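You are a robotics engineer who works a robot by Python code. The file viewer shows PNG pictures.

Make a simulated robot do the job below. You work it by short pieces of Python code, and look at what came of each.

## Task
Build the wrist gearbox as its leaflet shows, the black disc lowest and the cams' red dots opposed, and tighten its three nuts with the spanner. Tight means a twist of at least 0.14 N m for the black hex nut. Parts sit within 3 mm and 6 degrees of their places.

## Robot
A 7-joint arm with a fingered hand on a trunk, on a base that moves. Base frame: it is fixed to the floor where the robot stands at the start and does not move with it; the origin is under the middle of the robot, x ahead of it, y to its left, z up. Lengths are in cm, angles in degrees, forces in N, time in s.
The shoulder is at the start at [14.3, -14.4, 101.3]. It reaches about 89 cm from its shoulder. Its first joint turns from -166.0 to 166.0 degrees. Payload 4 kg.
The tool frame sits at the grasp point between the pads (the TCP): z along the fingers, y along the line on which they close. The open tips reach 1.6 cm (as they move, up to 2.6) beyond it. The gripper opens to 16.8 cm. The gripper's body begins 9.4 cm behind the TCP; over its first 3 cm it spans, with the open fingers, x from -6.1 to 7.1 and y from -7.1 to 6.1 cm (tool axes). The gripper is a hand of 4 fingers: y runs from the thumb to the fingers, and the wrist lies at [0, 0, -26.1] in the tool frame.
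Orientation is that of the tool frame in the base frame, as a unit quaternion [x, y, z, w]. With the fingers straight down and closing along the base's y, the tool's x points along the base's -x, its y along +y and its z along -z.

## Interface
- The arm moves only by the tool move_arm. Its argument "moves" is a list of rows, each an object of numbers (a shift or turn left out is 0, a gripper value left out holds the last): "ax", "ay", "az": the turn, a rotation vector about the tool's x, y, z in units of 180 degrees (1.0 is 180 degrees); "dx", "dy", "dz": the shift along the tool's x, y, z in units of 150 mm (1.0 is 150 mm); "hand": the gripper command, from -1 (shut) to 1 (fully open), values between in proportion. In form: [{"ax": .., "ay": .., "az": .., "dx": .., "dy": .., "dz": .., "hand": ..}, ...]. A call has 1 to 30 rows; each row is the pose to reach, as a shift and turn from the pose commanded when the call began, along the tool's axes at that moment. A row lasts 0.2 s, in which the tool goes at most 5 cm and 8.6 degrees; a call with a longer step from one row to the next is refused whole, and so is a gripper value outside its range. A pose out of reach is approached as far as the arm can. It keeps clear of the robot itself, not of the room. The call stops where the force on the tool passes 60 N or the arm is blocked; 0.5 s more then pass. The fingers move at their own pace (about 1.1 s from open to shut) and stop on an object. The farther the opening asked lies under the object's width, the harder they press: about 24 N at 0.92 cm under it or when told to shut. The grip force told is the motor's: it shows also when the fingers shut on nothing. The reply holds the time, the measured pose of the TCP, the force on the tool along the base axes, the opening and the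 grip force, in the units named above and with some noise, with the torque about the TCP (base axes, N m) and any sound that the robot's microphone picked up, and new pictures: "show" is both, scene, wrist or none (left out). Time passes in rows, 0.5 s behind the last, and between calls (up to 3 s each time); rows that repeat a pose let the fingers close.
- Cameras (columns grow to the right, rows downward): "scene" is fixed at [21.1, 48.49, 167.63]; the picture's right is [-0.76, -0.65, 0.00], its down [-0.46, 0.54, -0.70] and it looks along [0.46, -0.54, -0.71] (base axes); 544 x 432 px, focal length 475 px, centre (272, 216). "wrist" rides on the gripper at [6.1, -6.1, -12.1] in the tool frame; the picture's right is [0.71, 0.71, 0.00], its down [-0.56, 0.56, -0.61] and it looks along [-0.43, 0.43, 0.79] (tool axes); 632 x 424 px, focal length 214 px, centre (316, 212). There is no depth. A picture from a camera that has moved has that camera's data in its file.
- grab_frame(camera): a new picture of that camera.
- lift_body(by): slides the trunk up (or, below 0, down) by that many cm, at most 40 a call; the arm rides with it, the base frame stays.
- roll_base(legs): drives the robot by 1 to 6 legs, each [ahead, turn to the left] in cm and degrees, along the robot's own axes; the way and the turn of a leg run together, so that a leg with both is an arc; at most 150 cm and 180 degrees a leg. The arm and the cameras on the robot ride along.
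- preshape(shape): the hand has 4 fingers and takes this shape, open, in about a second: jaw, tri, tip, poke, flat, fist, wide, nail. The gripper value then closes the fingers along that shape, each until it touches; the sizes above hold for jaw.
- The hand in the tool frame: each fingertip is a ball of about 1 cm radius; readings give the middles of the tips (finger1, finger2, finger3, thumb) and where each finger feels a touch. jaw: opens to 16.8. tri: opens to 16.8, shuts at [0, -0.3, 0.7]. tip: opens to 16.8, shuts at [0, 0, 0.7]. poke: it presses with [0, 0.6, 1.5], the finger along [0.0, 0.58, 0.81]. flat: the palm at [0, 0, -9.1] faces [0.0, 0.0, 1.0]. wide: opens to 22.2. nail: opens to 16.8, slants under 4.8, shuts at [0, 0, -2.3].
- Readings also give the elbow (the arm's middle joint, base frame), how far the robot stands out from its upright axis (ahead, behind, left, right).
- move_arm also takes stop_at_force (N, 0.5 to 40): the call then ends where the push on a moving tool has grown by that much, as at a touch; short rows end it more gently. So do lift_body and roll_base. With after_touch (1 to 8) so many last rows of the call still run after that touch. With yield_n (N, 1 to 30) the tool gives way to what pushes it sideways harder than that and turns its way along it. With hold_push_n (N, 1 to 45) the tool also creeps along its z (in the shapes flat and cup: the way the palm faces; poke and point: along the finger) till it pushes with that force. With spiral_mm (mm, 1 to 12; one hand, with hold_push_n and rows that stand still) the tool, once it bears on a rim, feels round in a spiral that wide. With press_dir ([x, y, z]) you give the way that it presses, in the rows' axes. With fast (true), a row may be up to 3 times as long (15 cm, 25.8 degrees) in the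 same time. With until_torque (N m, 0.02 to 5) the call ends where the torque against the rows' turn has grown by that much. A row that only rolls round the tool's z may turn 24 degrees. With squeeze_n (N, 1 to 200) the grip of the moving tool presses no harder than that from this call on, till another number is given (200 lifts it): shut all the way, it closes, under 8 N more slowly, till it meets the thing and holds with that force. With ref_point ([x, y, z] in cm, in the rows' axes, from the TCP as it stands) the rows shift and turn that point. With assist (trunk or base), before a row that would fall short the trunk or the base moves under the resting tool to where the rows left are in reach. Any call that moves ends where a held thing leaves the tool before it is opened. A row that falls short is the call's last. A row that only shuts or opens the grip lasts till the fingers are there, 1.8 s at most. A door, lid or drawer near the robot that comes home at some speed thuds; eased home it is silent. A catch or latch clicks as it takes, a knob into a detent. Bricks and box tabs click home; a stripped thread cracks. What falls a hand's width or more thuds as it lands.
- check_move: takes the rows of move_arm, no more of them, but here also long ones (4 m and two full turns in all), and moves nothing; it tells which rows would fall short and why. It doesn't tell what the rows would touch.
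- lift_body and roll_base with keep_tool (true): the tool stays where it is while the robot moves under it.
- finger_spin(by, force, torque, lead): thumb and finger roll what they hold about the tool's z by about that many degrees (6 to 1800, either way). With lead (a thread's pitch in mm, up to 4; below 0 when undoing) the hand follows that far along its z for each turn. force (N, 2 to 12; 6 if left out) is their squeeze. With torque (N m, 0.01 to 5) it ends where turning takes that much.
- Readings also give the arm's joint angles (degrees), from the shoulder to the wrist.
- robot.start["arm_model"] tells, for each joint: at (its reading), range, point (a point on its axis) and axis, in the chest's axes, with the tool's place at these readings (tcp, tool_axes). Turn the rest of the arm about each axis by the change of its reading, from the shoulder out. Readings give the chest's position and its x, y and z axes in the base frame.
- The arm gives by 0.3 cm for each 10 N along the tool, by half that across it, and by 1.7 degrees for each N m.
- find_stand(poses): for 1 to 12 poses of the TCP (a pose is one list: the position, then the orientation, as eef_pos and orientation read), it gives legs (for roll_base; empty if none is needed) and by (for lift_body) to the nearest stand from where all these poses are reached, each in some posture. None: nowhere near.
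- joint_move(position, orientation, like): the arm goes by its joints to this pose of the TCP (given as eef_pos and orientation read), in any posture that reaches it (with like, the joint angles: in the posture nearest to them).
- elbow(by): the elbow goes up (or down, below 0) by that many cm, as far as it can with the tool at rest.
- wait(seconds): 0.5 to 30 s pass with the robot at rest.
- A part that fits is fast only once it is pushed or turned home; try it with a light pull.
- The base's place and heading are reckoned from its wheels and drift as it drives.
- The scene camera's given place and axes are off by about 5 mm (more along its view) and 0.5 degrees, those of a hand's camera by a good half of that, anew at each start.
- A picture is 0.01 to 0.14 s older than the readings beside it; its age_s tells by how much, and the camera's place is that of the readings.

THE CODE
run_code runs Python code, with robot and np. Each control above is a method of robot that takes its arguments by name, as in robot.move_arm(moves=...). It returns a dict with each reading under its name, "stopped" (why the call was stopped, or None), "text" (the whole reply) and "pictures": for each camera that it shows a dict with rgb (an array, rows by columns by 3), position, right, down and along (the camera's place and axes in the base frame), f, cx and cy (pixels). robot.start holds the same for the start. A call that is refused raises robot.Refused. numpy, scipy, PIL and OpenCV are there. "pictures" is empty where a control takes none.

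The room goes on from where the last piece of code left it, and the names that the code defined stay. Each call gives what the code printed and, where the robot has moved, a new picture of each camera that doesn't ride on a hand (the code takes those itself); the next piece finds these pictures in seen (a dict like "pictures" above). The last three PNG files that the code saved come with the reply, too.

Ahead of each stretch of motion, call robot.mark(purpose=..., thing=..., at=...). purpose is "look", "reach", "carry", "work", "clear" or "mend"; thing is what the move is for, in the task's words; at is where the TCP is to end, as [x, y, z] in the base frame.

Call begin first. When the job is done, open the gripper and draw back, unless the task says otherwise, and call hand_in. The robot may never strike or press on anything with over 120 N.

Request:
begin()

```text
The code runs in /workdir/runs/start0.
t: 0.0
eef_pos: [37.66, -32.43, 113.23]
orientation: [-0.001, 1.0, 0.001, 0.0]
ft_force: [-0.3, -0.2, 0.4]
ft_torque: [0.0, -0.02, 0.01]
grip_width: 16.81
finger_force: 0.0
shape: jaw
fingertips: [[9.25, -0.02, 0.72], [0.06, 9.36, 0.73], [-9.29, 0.04, 0.69], [0.01, -9.27, 0.76]]
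joint angles: [59.8, -17.4, -5.3, 95.3, -18.0, 90.0, -114.4]
elbow: [14.83, -15.32, 135.51]
trunk travel left (down, up): [-57.7, 1.3]
robot x, y, heading: [-0.09, -0.05, -0.1]
stands out: [48.1, 25.5, 26.7, 43.0]
chest position: [-0.09, 0.13, 109.25]
chest axes: [[1.0, 0.0, 0.0], [0.0, 1.0, 0.0001], [0.0, -0.0001, 1.0]]
at 0 s; pictures: scene
```

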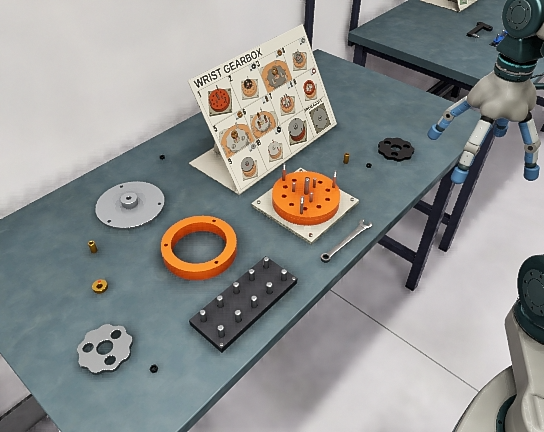

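```python
from PIL import Image
import json
print({k:(v if k not in('pictures',) else list(v.keys())) for k,v in robot.start.items()})
s=robot.grab_frame(camera='scene')
print(s.keys())
w=robot.grab_frame(camera='wrist')
print(w.keys())
```

```text
{'stopped': None, 'text': 't: 0.0\neef_pos: [37.66, -32.43, 113.23]\norientation: [-0.001, 1.0, 0.001, 0.0]\nft_force: [-0.3, -0.2, 0.4]\nft_torque: [0.0, -0.02, 0.01]\ngrip_width: 16.81\nfinger_force: 0.0\nshape: jaw\nfingertips: [[9.25, -0.02, 0.72], [0.06, 9.36, 0.73], [-9.29, 0.04, 0.69], [0.01, -9.27, 0.76]]\njoint angles: [59.8, -17.4, -5.3, 95.3, -18.0, 90.0, -114.4]\nelbow: [14.83, -15.32, 135.51]\ntrunk travel left (down, up): [-57.7, 1.3]\nrobot x, y, heading: [-0.09, -0.05, -0.1]\nstands out: [48.1, 25.5, 26.7, 43.0]\nchest position: [-0.09, 0.13, 109.25]\nchest axes: [[1.0, 0.0, 0.0], [0.0, 1.0, 0.0001], [0.0, -0.0001, 1.0]]', 't': 0.0, 'eef_pos': [37.66, -32.43, 113.23], 'orientation': [-0.001, 1.0, 0.001, 0.0], 'ft_force': [-0.3, -0.2, 0.4], 'ft_torque': [0.0, -0.02, 0.01], 'grip_width': 16.81, 'finger_force': 0.0, 'shape': 'jaw', 'fingertips': [[9.25, -0.02, 0.72], [0.06, 9.36, 0.73], [-9.29, 0.04, 0.69], [0.01, -9.27, 0.76]], 'joint angles': [59.8, -17.4, -5.3, 95.3, -18.0, 90.0, -114.4], 'elbow': [14.83, -15.32, 135.51], 'trunk travel left (down, up)': [-57.7, 1.3], 'robot x, y, heading': [-0.09, -0.05, -0.1], 'stands out': [48.1, 25.5, 26.7, 43.0], 'chest position': [-0.09, 0.13, 109.25], 'chest axes': [[1.0, 0.0, 0.0], [0.0, 1.0, 0.0001], [0.0, -0.0001, 1.0]], 'pictures': ['scene', 'wrist'], 'arm_model': {'at': [59.84, -17.42, -5.33, 95.33, -18.02, 89.99, -114.4], 'range': [[-164.0, 164.0], [-135.0, 135.0], [-84.0, 118.0], [2.0, 147.0], [-84.0, 84.0], [-115.0, 115.0], [-172.0, 172.0]], 'point': [[6.0, 0.01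, -15.97], [14.34, -14.35, -7.97], [14.34, -14.35, 0.01], [15.18, -15.12, 26.45], [30.8, -29.39, 30.05], [37.62, -32.48, 30.05], [37.62, -32.48, 23.05]], 'axis': [[0.0, -0.0001, -1.0], [0.0, -0.0001, -1.0], [0.6746, 0.7382, 0.0], [0.6746, 0.7382, 0.0], [0.0, 0.0, -1.0], [0.4131, 0.9107, 0.0], [0.0001, -0.0001, -1.0]], 'slides': [False, False, False, False, False, False, False], 'tcp': [37.62, -32.48, 3.97], 'tool_axes': [[-1.0, 0.0, -0.0001], [0.0, 1.0, -0.0001], [0.0001, -0.0001, -1.0]]}}
dict_keys(['stopped', 'text', 'taken', 'pictures'])
dict_keys(['stopped', 'text', 'taken', 'pictures'])
at 0 s; pictures: none, as the robot has not moved
```

```python
sp=s['pictures']['scene']; wp=w['pictures']['wrist']
print({k:v for k,v in sp.items() if k!='rgb'}); print({k:v for k,v in wp.items() if k!='rgb'})
def savecrop(img,box,scale,name):
    im=Image.fromarray(np.asarray(img).astype(np.uint8)).crop(box)
    im=im.resize((int(im.width*scale),int(im.height*scale)),Image.LANCZOS); im.save(name)
def stack(cam,n=8):
    fr=[robot.grab_frame(camera=cam)['pictures'][cam] for i in range(n)]
    p=dict(fr[-1]); p['rgb']=np.mean([f['rgb'].astype(float) for f in fr],0)
    for k in('position','right','down','along'): p[k]=np.mean([f[k] for f in fr],0)
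    return p
S0=stack('scene',16)
savecrop(S0['rgb'],(180,15,350,200),6,'leaf.png')
savecrop(S0['rgb'],(0,0,544,432),2.5,'scene.png')
savecrop(wp['rgb'],(0,0,632,424),2,'wrist.png')
```

```text
{'position': array([ 21.1 ,  48.49, 167.63]), 'right': array([-0.761 , -0.6488,  0.    ]), 'down': array([-0.4602,  0.5398, -0.7049]), 'along': array([ 0.4573, -0.5364, -0.7093]), 'f': 474.6, 'cx': 272.0, 'cy': 216.0, 'age_s': 0.058}
{'position': array([ 31.63, -38.49, 125.1 ]), 'right': array([-7.064e-01,  7.078e-01, -1.000e-04]), 'down': array([0.5578, 0.5568, 0.6155]), 'along': array([ 0.4357,  0.4347, -0.7882]), 'f': 213.8, 'cx': 316.0, 'cy': 212.0, 'age_s': 0.055}
at 0 s; pictures: leaf.png, scene.png, wrist.png
```

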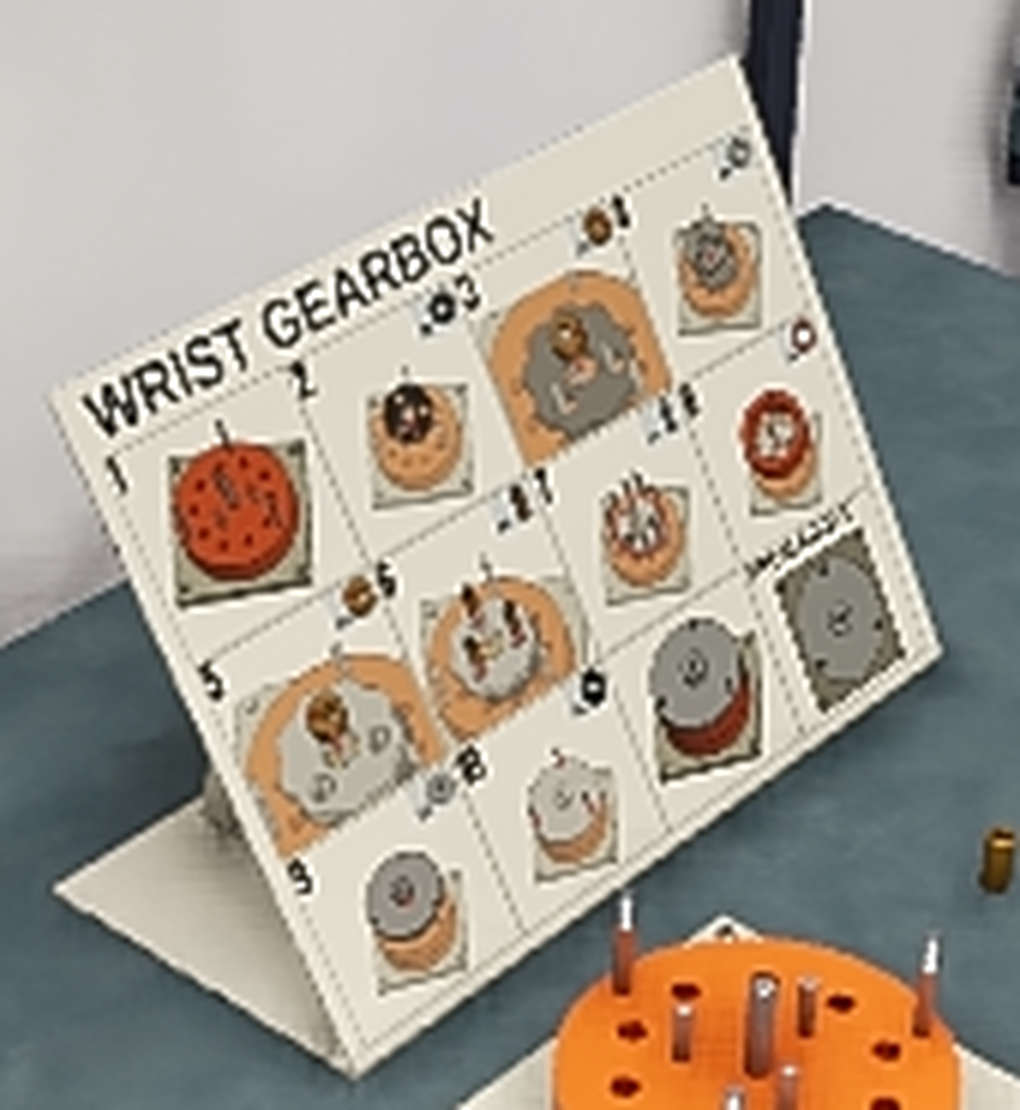

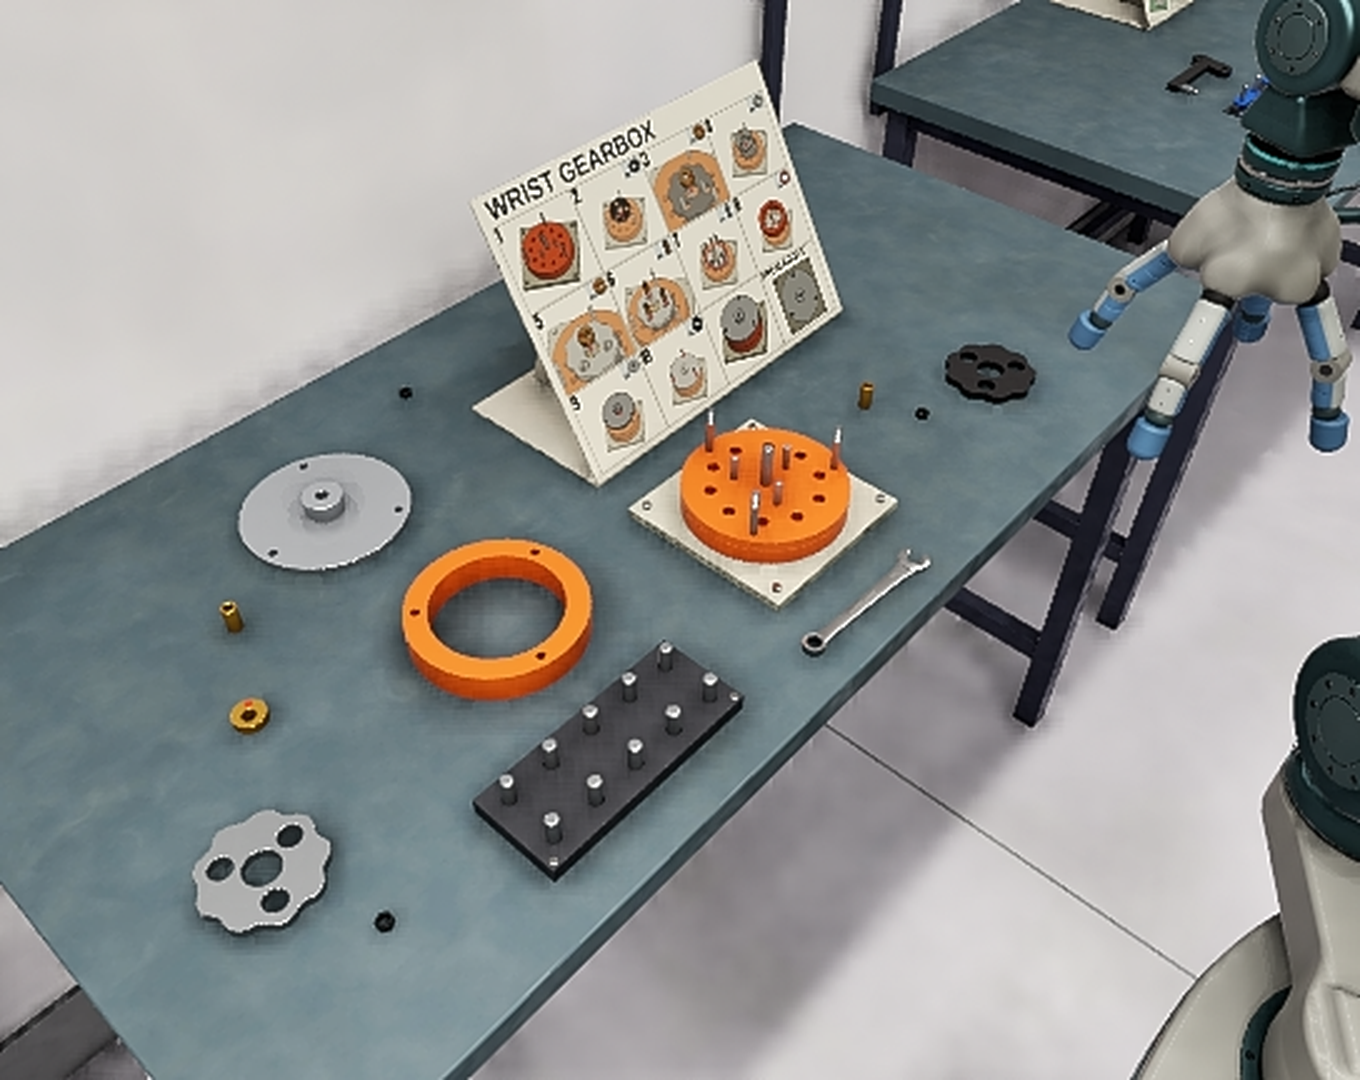

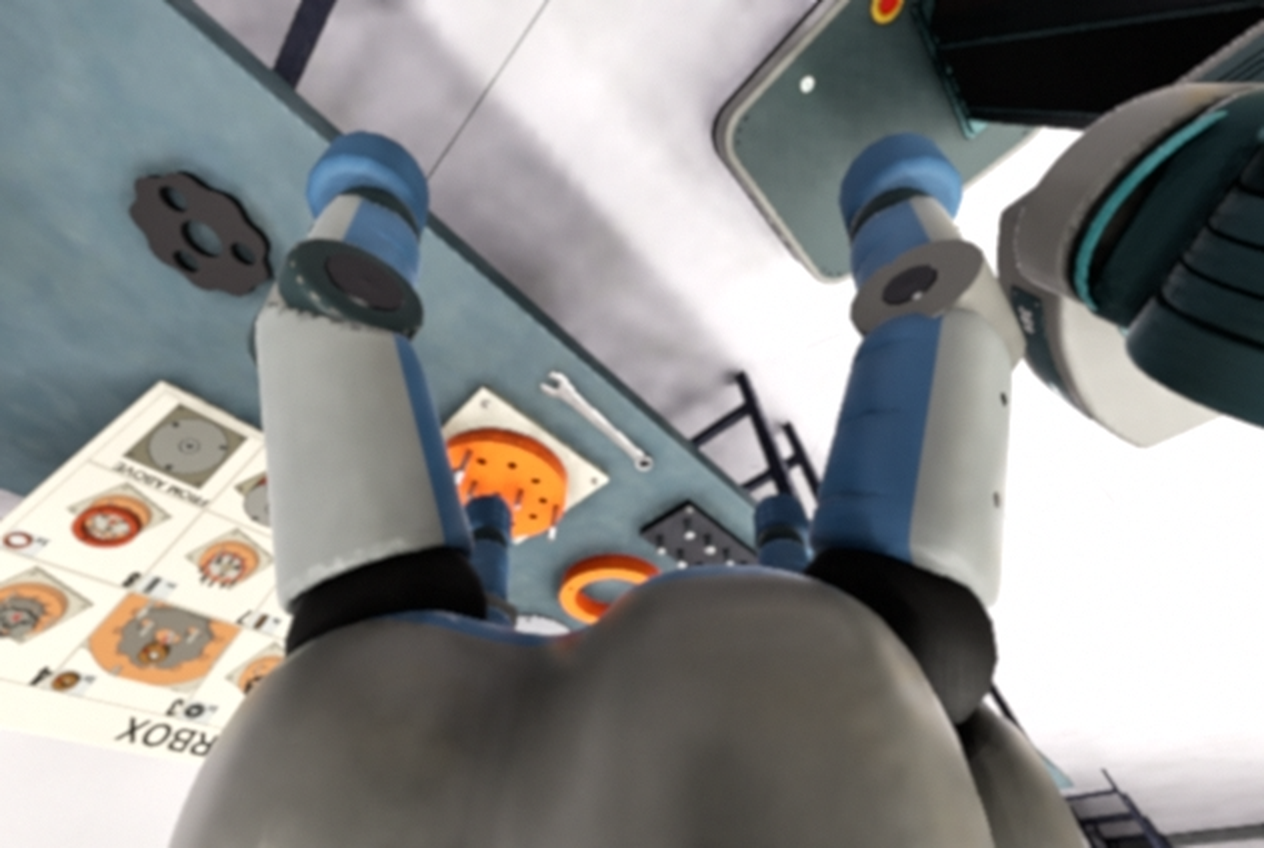

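```python
W0=stack('wrist',16)
import cv2
def grid(img,box,scale,name,step=10):
    im=Image.fromarray(np.clip(np.asarray(img),0,255).astype(np.uint8)).crop(box)
    im=im.resize((int(im.width*scale),int(im.height*scale)),Image.BICUBIC)
    a=np.array(im).copy()
    for x in range((box[0]//step+1)*step,box[2],step):
        X=int((x-box[0]+0.5)*scale); cv2.line(a,(X,0),(X,8),(255,255,0),1); cv2.putText(a,str(x),(X-12,20),cv2.FONT_HERSHEY_SIMPLEX,0.38,(255,255,0),1)
    for y in range((box[1]//step+1)*step,box[3],step):
        Y=int((y-box[1]+0.5)*scale); cv2.line(a,(0,Y),(8,Y),(255,255,0),1); cv2.putText(a,str(y),(10,Y+4),cv2.FONT_HERSHEY_SIMPLEX,0.38,(255,255,0),1)
    Image.fromarray(a).save(name)
grid(S0['rgb'],(240,125,430,275),7,'a.png')
grid(S0['rgb'],(60,140,310,390),5,'b.png')
grid(W0['rgb'],(200,170,400,320),6,'c.png')
```

```text
at 0 s; pictures: a.png, b.png, c.png
```

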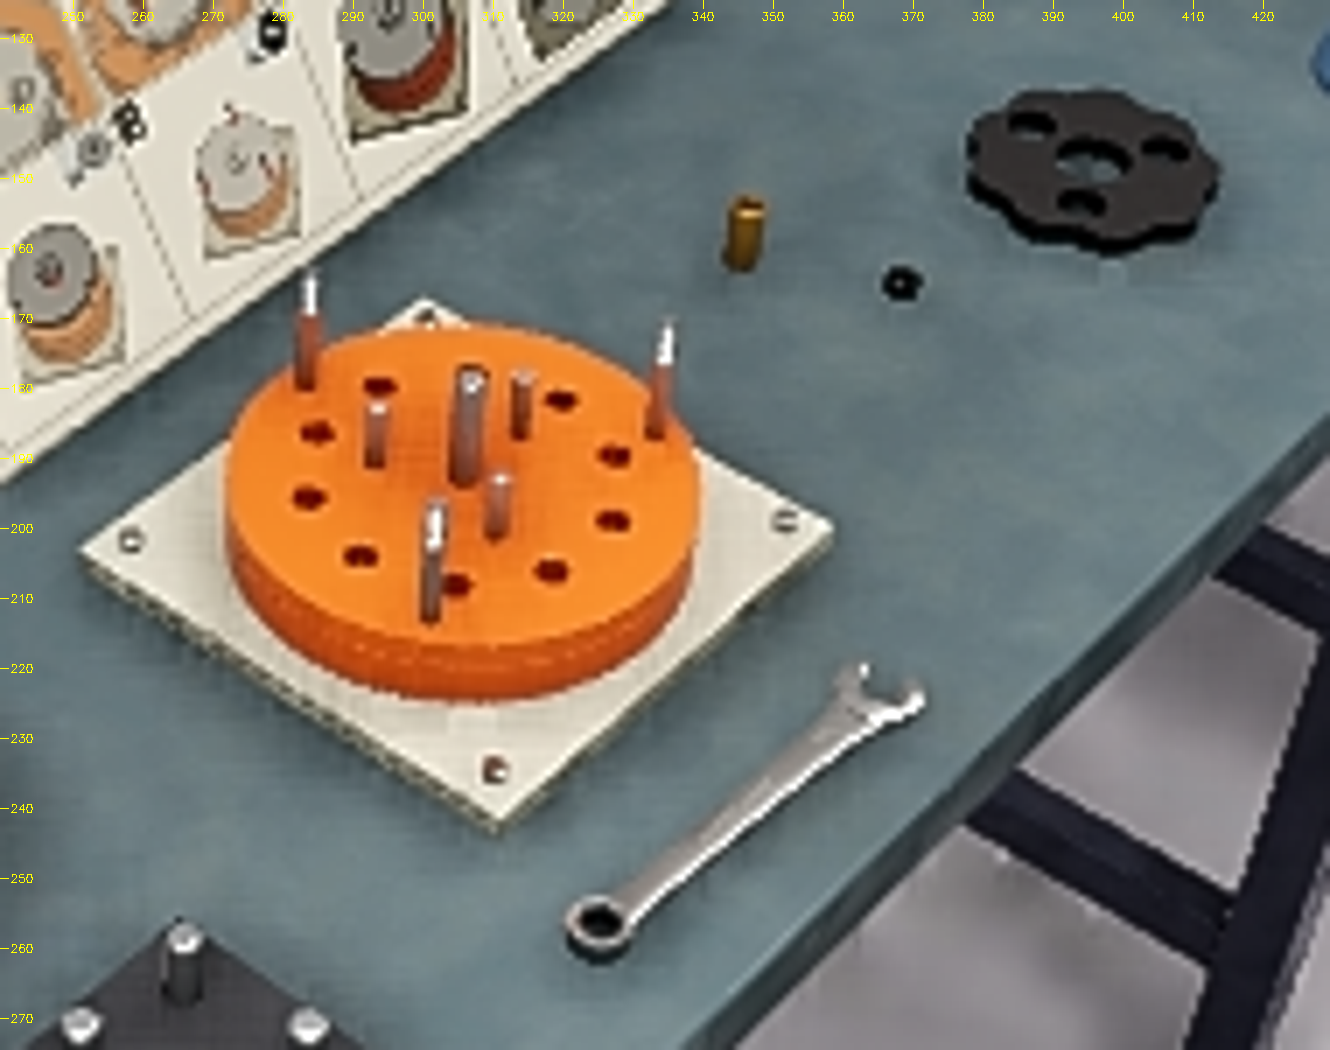

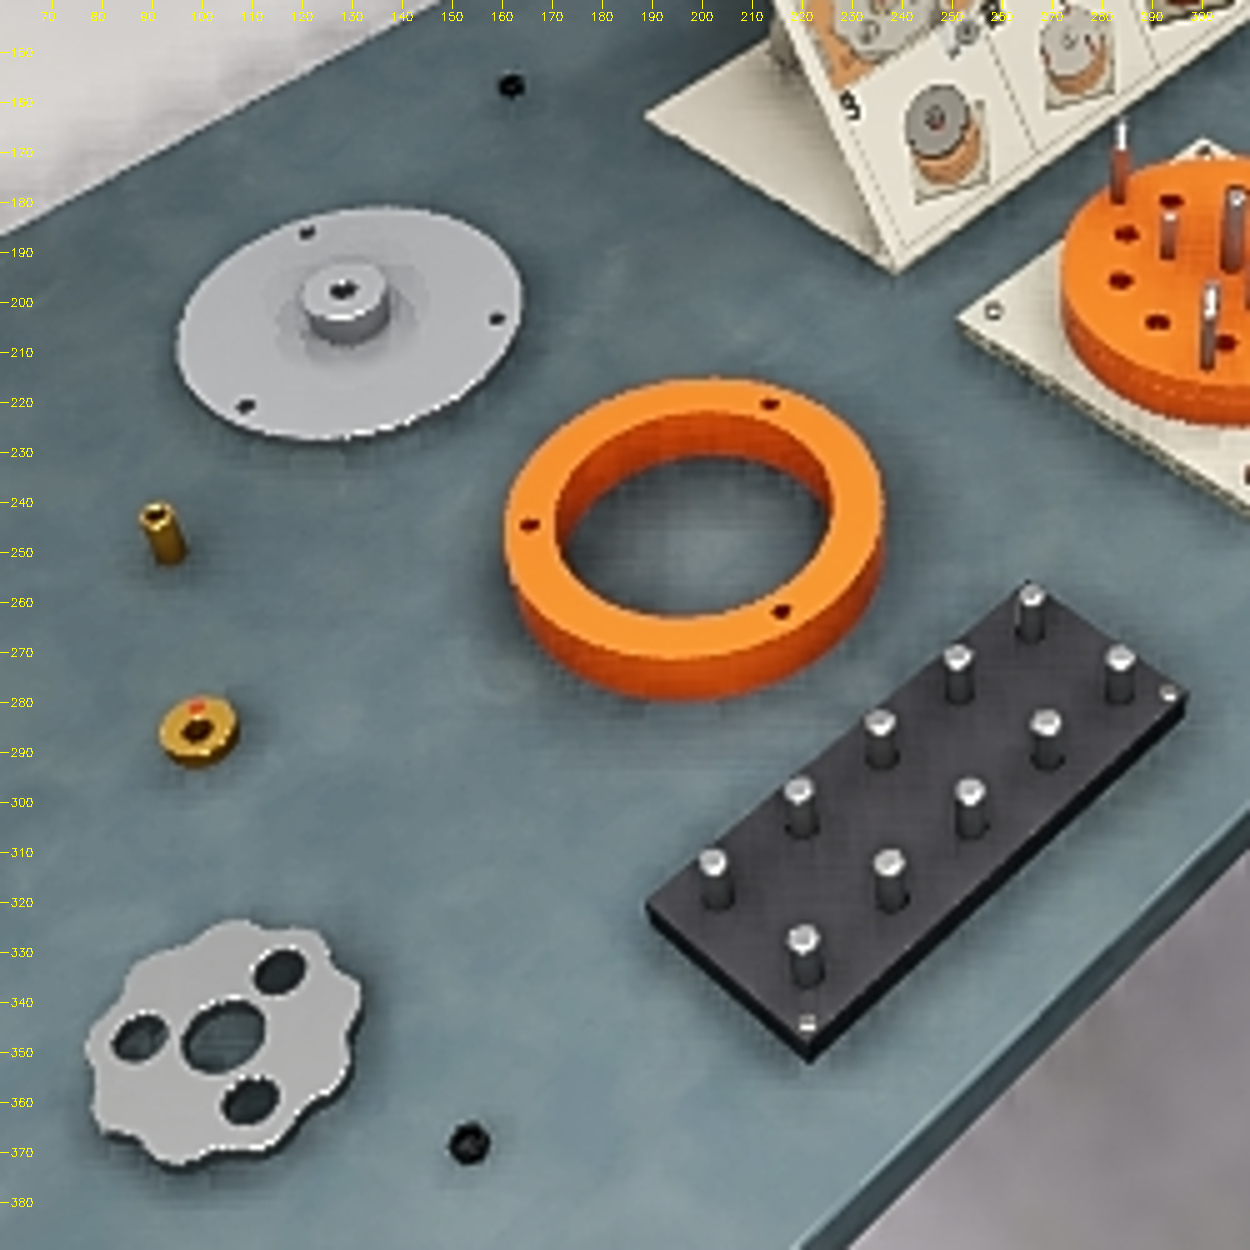

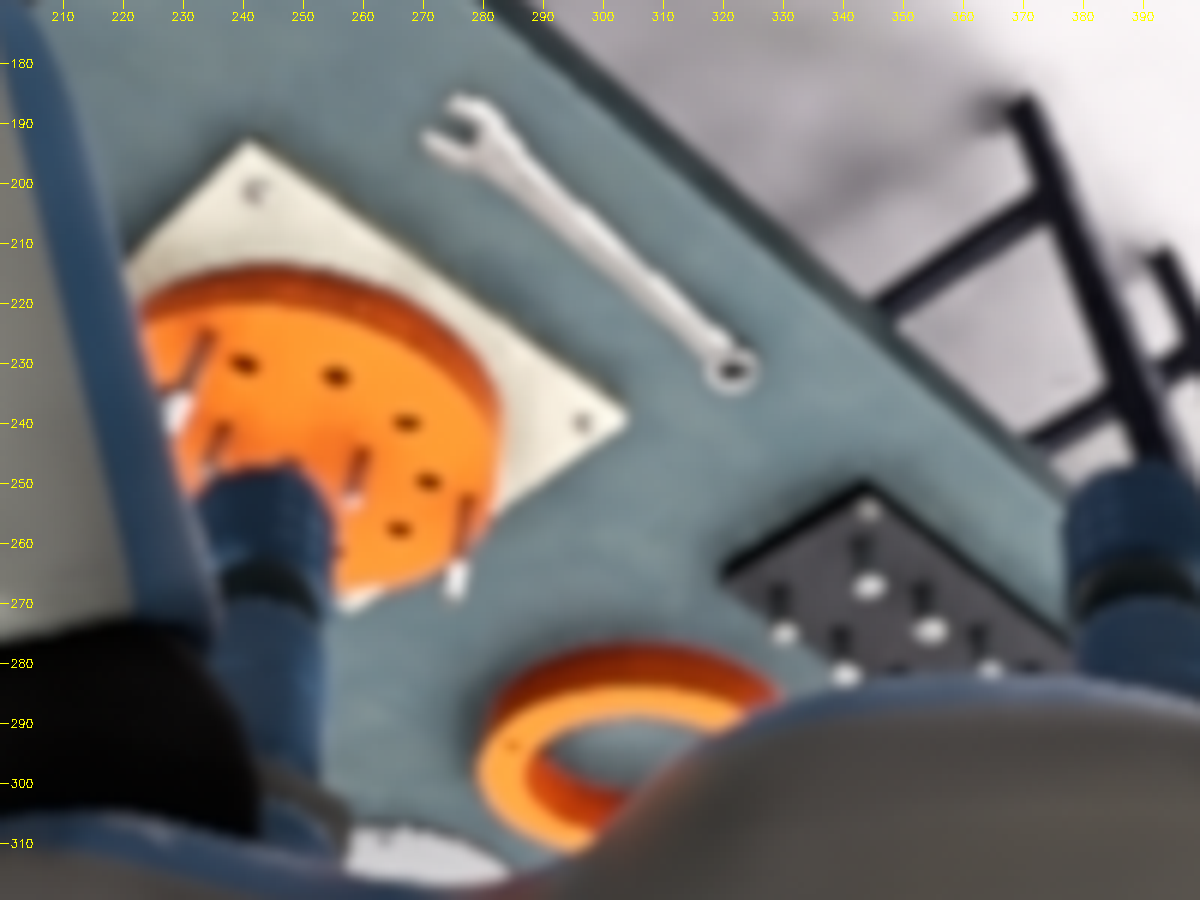

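```python
from scipy.spatial.transform import Rotation as Rot
from scipy.optimize import least_squares
np.set_printoptions(precision=2,suppress=True,linewidth=160)
def ray(P,u,v):
    d=np.array(P['along'])+np.array(P['right'])*(u+0.5-P['cx'])/P['f']+np.array(P['down'])*(v+0.5-P['cy'])/P['f']
    return np.array(P['position']),d/np.linalg.norm(d)
def onz(P,u,v,z):
    o,d=ray(P,u,v); return o+d*(z-o[2])/d[2]
def proj(P,X):
    X=np.asarray(X,float)-P['position']
    z=X@P['along']
    return np.stack([P['cx']-0.5+P['f']*(X@P['right'])/z,P['cy']-0.5+P['f']*(X@P['down'])/z],-1)
def tri(obs):
    A=np.zeros((3,3));b=np.zeros(3)
    for P,u,v in obs:
        o,d=ray(P,u,v);M=np.eye(3)-np.outer(d,d);A+=M;b+=M@o
    X=np.linalg.solve(A,b)
    return X,[np.linalg.norm(np.cross(X-ray(*o)[0],ray(*o)[1])) for o in obs]
pairs={'sp ring':((325,256.2),(321.7,231.2)),'screw near':((310.4,234.6),(296.7,240)),'screw right':((351.8,199),(242,201.3)),
'corner near':((310.8,242),(304.5,239.5)),'corner r':((358.8,199.5),(241,193)),
'h1':((327.3,199),(255.5,232)),'h2':((327.4,189.6),(240.2,230)),'h3':((318.5,206.1),(267.3,240)),'h4':((304.6,208),(271,250)),'h5':((291.1,204),(266,257.6)),
'stud top':((301.8,196.5),(275.5,268.5)),'rack screw':((293.4,278.2),(344.5,254.3)),'pin':((283.7,271),(344.5,267.2)),'pin2':((265.9,258.7),(330.3,275.1)),'pin3':((269,283.8),(354.7,274.5)),
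'blackdisc':((395.9,147),(101,118.5))}
for k,(a,b) in pairs.items(): print(k,*tri([(S0,*a),(W0,*b)]))
grid(W0['rgb'],(0,170,160,400),6,'c.png')
grid(W0['rgb'],(40,60,180,180),8,'b.png')
```

```text
sp ring [ 56.49 -11.37  85.9 ] [np.float64(0.12396954582222892), np.float64(0.12396954582223284)]
screw near [ 62.7  -14.09  86.48] [np.float64(0.17644384995870127), np.float64(0.1764438499587091)]
screw right [ 62.27 -30.65  86.31] [np.float64(0.23474868325547518), np.float64(0.2347486832554737)]
corner near [ 61.42 -12.57  86.13] [np.float64(0.18255262712200787), np.float64(0.18255262712199746)]
corner r [ 60.94 -31.96  85.91] [np.float64(0.15732420708458625), np.float64(0.15732420708457925)]
h1 [ 65.39 -24.17  89.01] [np.float64(0.20065997396679344), np.float64(0.2006599739668108)]
h2 [ 67.38 -27.    88.97] [np.float64(0.201985711282925), np.float64(0.2019857112829013)]
h3 [ 65.48 -20.7   89.1 ] [np.float64(0.19880673956649733), np.float64(0.19880673956646577)]
h4 [ 67.56 -17.97  89.19] [np.float64(0.20618881816952825), np.float64(0.20618881816952675)]
h5 [ 70.9  -17.04  89.09] [np.float64(0.1852641128284885), np.float64(0.18526411282847238)]
stud top [ 67.16 -16.15  94.17] [np.float64(0.010932999854955128), np.float64(0.0109329998549689)]
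rack screw [57.61 -1.45 86.72] [np.float64(0.0663532524151181), np.float64(0.06635325241513465)]
pin [59.17 -0.01 89.32] [np.float64(0.08872460990746271), np.float64(0.0887246099074777)]
pin2 [64.19 -0.13 89.31] [np.float64(0.10197844222963302), np.float64(0.1019784422296403)]
pin3 [59.33  4.48 89.29] [np.float64(0.0515278714037774), np.float64(0.05152787140378631)]
blackdisc [ 65.14 -57.75  85.54] [np.float64(0.22091376877590543), np.float64(0.22091376877592642)]
at 0 s; pictures: c.png, b.png
```

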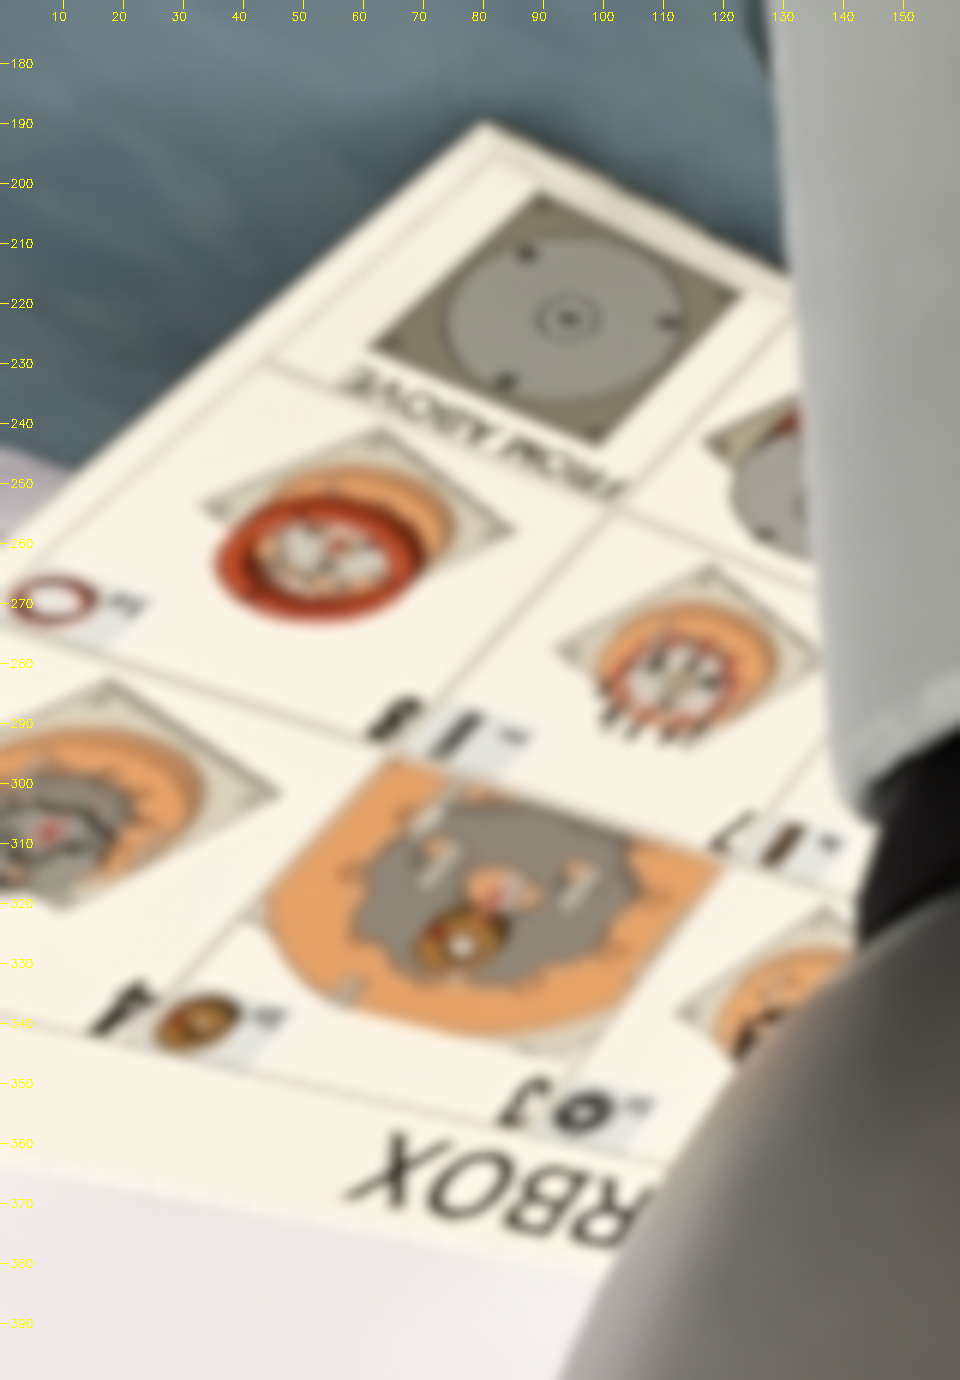

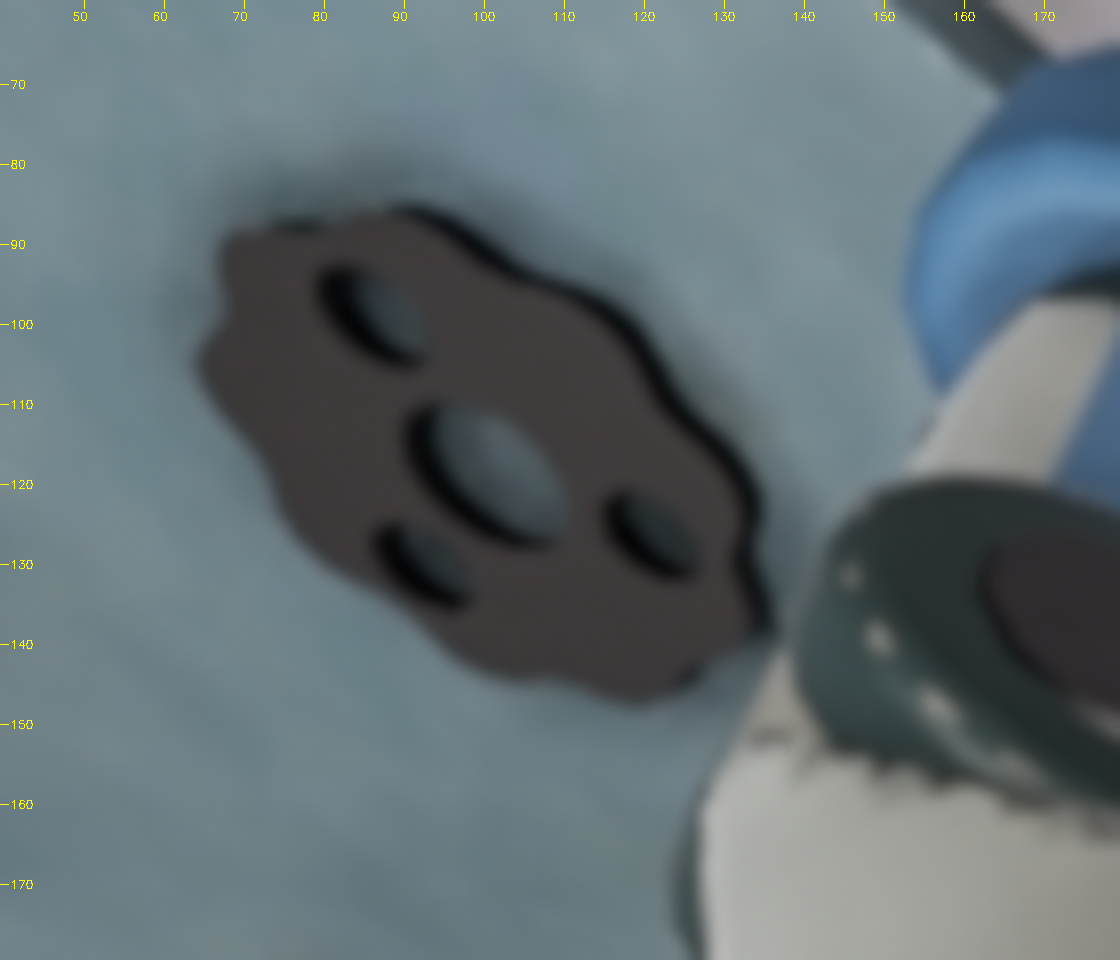

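```python
def ortho(P,xr,yr,z,ppc,name=None,step=5,ret=False):
    # picture: up = +x, left = +y
    xs=np.arange(xr[1],xr[0],-1/ppc); ys=np.arange(yr[1],yr[0],-1/ppc)
    Y,X=np.meshgrid(ys,xs)
    uv=proj(P,np.stack([X,Y,np.full_like(X,z)],-1)).astype(np.float32)
    a=cv2.remap(np.asarray(P['rgb']).astype(np.float32),uv[...,0],uv[...,1],cv2.INTER_CUBIC)
    a=np.clip(a,0,255).astype(np.uint8).copy()
    if ret: return a
    for x in np.arange(np.ceil(xr[0]/step)*step,xr[1],step):
        r=int(round((xr[1]-x)*ppc)); cv2.line(a,(0,r),(10,r),(255,255,0),1); cv2.putText(a,'%g'%x,(12,r+4),cv2.FONT_HERSHEY_SIMPLEX,0.4,(255,255,0),1)
        for y in np.arange(np.ceil(yr[0]/step)*step,yr[1],step):
            c=int(round((yr[1]-y)*ppc)); cv2.circle(a,(c,r),1,(255,255,0),-1)
    for y in np.arange(np.ceil(yr[0]/step)*step,yr[1],step):
        c=int(round((yr[1]-y)*ppc)); cv2.line(a,(c,0),(c,10),(255,255,0),1); cv2.putText(a,'%g'%y,(c-10,22),cv2.FONT_HERSHEY_SIMPLEX,0.4,(255,255,0),1)
    if name: Image.fromarray(a).save(name)
    return a
ortho(S0,(45,120),(-95,50),85.3,10,'a.png');
for k,(u,v,z) in {'cam':(99.5,285.3,86.3),'bush1':(93.5,250,85.3),'bush2':(345.5,161.5,85.3),'nut1':(153.5,368,85.6),'nut2':(368.3,165,85.6),'nut3':(162,156.5,85.6),'grey':(104.5,346.5,86),'ring':(198.5,242,88.5),'cover':(128.5,197.5,87.5),'base':(306,193,89.05),'black':(395.9,147,86)}.items():
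    print(k,onz(S0,u,v,z))
# leaflet rectified
src=np.float32([[188.5,79.5],[302.5,24],[336.5,123.5],[238.5,193.5]])
H=cv2.getPerspectiveTransform(src,np.float32([[0,0],[1400,0],[1400,1000],[0,1000]]))
Image.fromarray(np.clip(cv2.warpPerspective(S0['rgb'].astype(np.float32),H,(1400,1000),flags=cv2.INTER_CUBIC),0,255).astype(np.uint8)).save('leaf.png')
```

```text
cam [87.67 26.29 86.3 ]
bush1 [97.88 21.01 85.3 ]
bush2 [ 72.27 -42.99  85.3 ]
nut1 [64.81 30.81 85.6 ]
nut2 [ 66.5  -45.42  85.6 ]
nut3 [112.16 -11.39  85.6 ]
grey [75.11 34.12 86.  ]
ring [79.09  5.53 88.5 ]
cover [103.75   6.07  87.5 ]
base [ 70.37 -22.33  89.05]
black [ 64.67 -56.9   86.  ]
at 0 s; pictures: a.png, leaf.png
```

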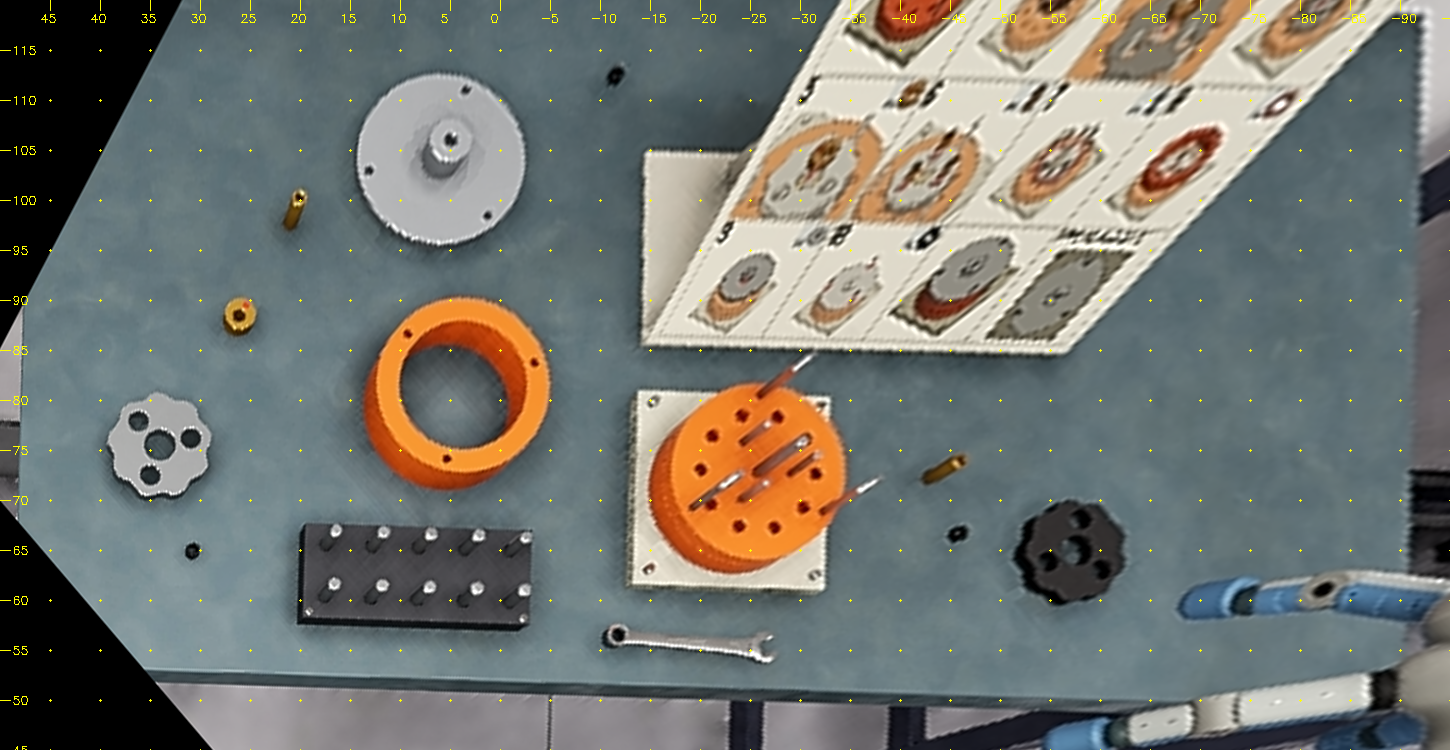

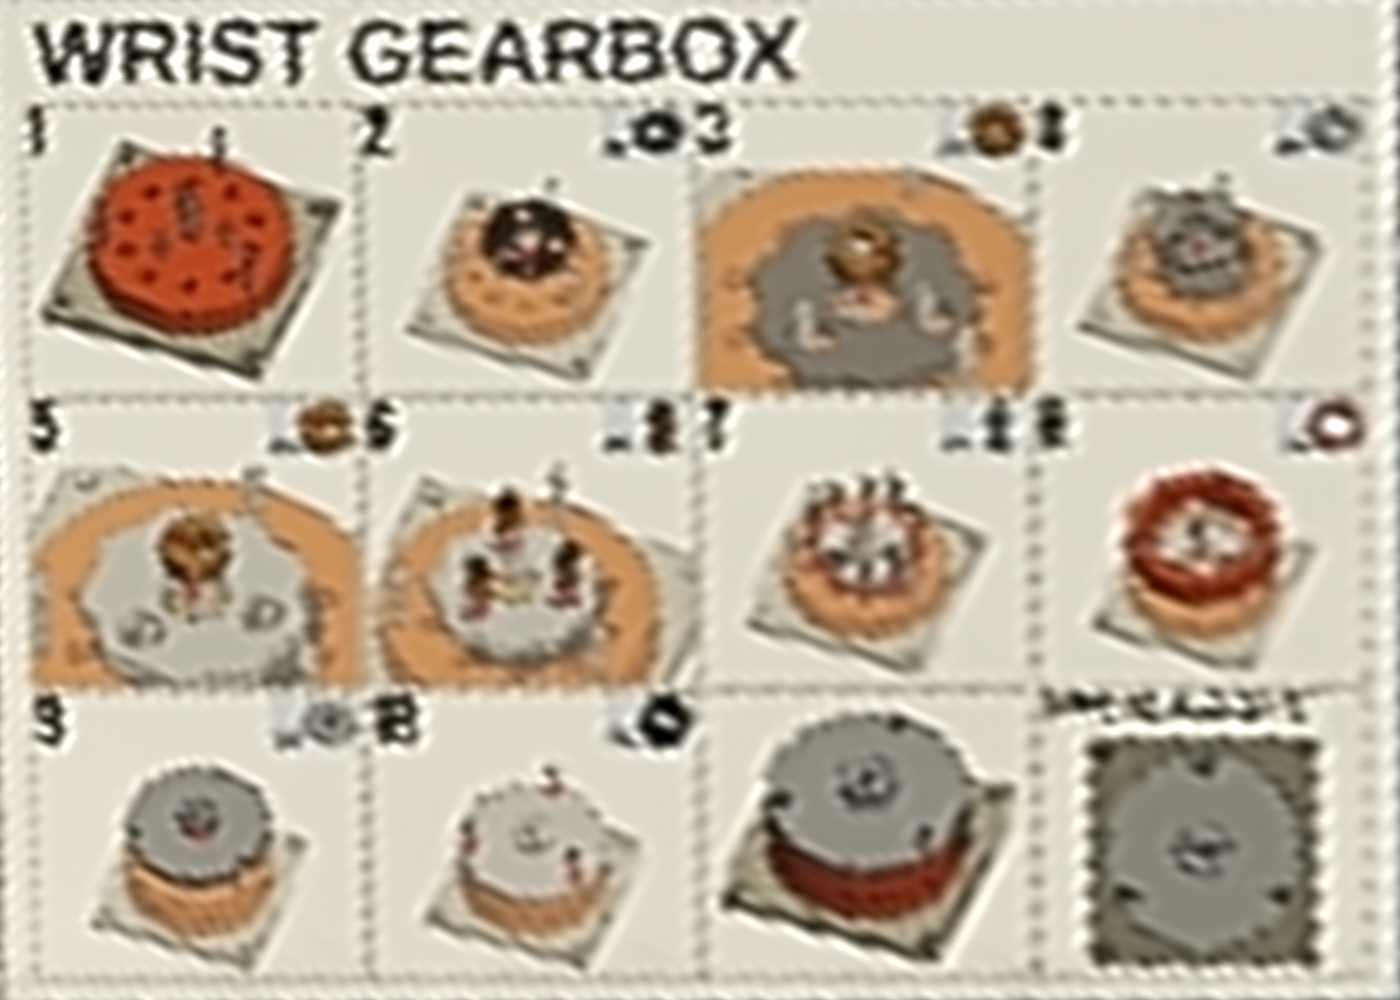

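```python
def Rdown(yaw):
    # tool straight down; yaw=0: tool y along +y, tool x along -x
    return Rot.from_euler('z',yaw,degrees=True)*Rot.from_quat([0,1,0,0])
def pose(p,yaw): return list(map(float,p))+list(map(float,Rdown(yaw).as_quat()))
for nm,ps in {'box+black':[pose((70.4,-22.3,91),0),pose((64.7,-57,87),0)],
 'near all':[pose((70.4,-22.3,91),0),pose((64.7,-57,87),0),pose((75,34,87),0),pose((88,26,87),0),pose((98,21,87),0)],
 'cover':[pose((70.4,-22.3,91),0),pose((103.7,6,88),0)],
 'nut3':[pose((112,-11.4,87),0)],
 'nut3+box':[pose((70.4,-22.3,91),0),pose((112,-11.4,87),0)],
 'behind':[pose((112,-40,87),0)]}.items():
    r=robot.find_stand(poses=ps); print(nm,r)
ortho(W0,(-30,125),(-110,60),85.3,7,'a.png',step=10);
ortho(W0,(-40,125),(-110,70),0,6,'b.png',step=10);
ortho(S0,(-40,160),(-150,70),0,5,'c.png',step=10);
```

```text
box+black {'stopped': None, 'text': 'legs: [[0.0, -26.6], [16.77, 0.0], [0.0, 26.6]]\nby: 0.0', 'legs': [[0.0, -26.6], [16.77, 0.0], [0.0, 26.6]], 'by': 0.0, 'pictures': {}}
near all {'stopped': None, 'text': 'legs: [[0.0, 8.1], [53.03, 0.0], [0.0, -8.1]]\nby: -20.0', 'legs': [[0.0, 8.1], [53.03, 0.0], [0.0, -8.1]], 'by': -20.0, 'pictures': {}}
cover {'stopped': None, 'text': 'legs: [[0.0, 8.1], [53.03, 0.0], [0.0, -8.1]]\nby: -20.0', 'legs': [[0.0, 8.1], [53.03, 0.0], [0.0, -8.1]], 'by': -20.0, 'pictures': {}}
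nut3 {'stopped': None, 'text': 'legs: [[0.0, -8.1], [53.03, 0.0], [0.0, 38.1]]\nby: -20.0', 'legs': [[0.0, -8.1], [53.03, 0.0], [0.0, 38.1]], 'by': -20.0, 'pictures': {}}
nut3+box {'stopped': None, 'text': 'legs: [[52.5, 0.0], [0.0, 15.0]]\nby: -20.0', 'legs': [[52.5, 0.0], [0.0, 15.0]], 'by': -20.0, 'pictures': {}}
behind {'stopped': None, 'text': 'legs: [[0.0, -29.7], [60.47, 0.0], [0.0, 44.7]]\nby: -20.0', 'legs': [[0.0, -29.7], [60.47, 0.0], [0.0, 44.7]], 'by': -20.0, 'pictures': {}}
at 0 s; pictures: scene, a.png, b.png, c.png
```

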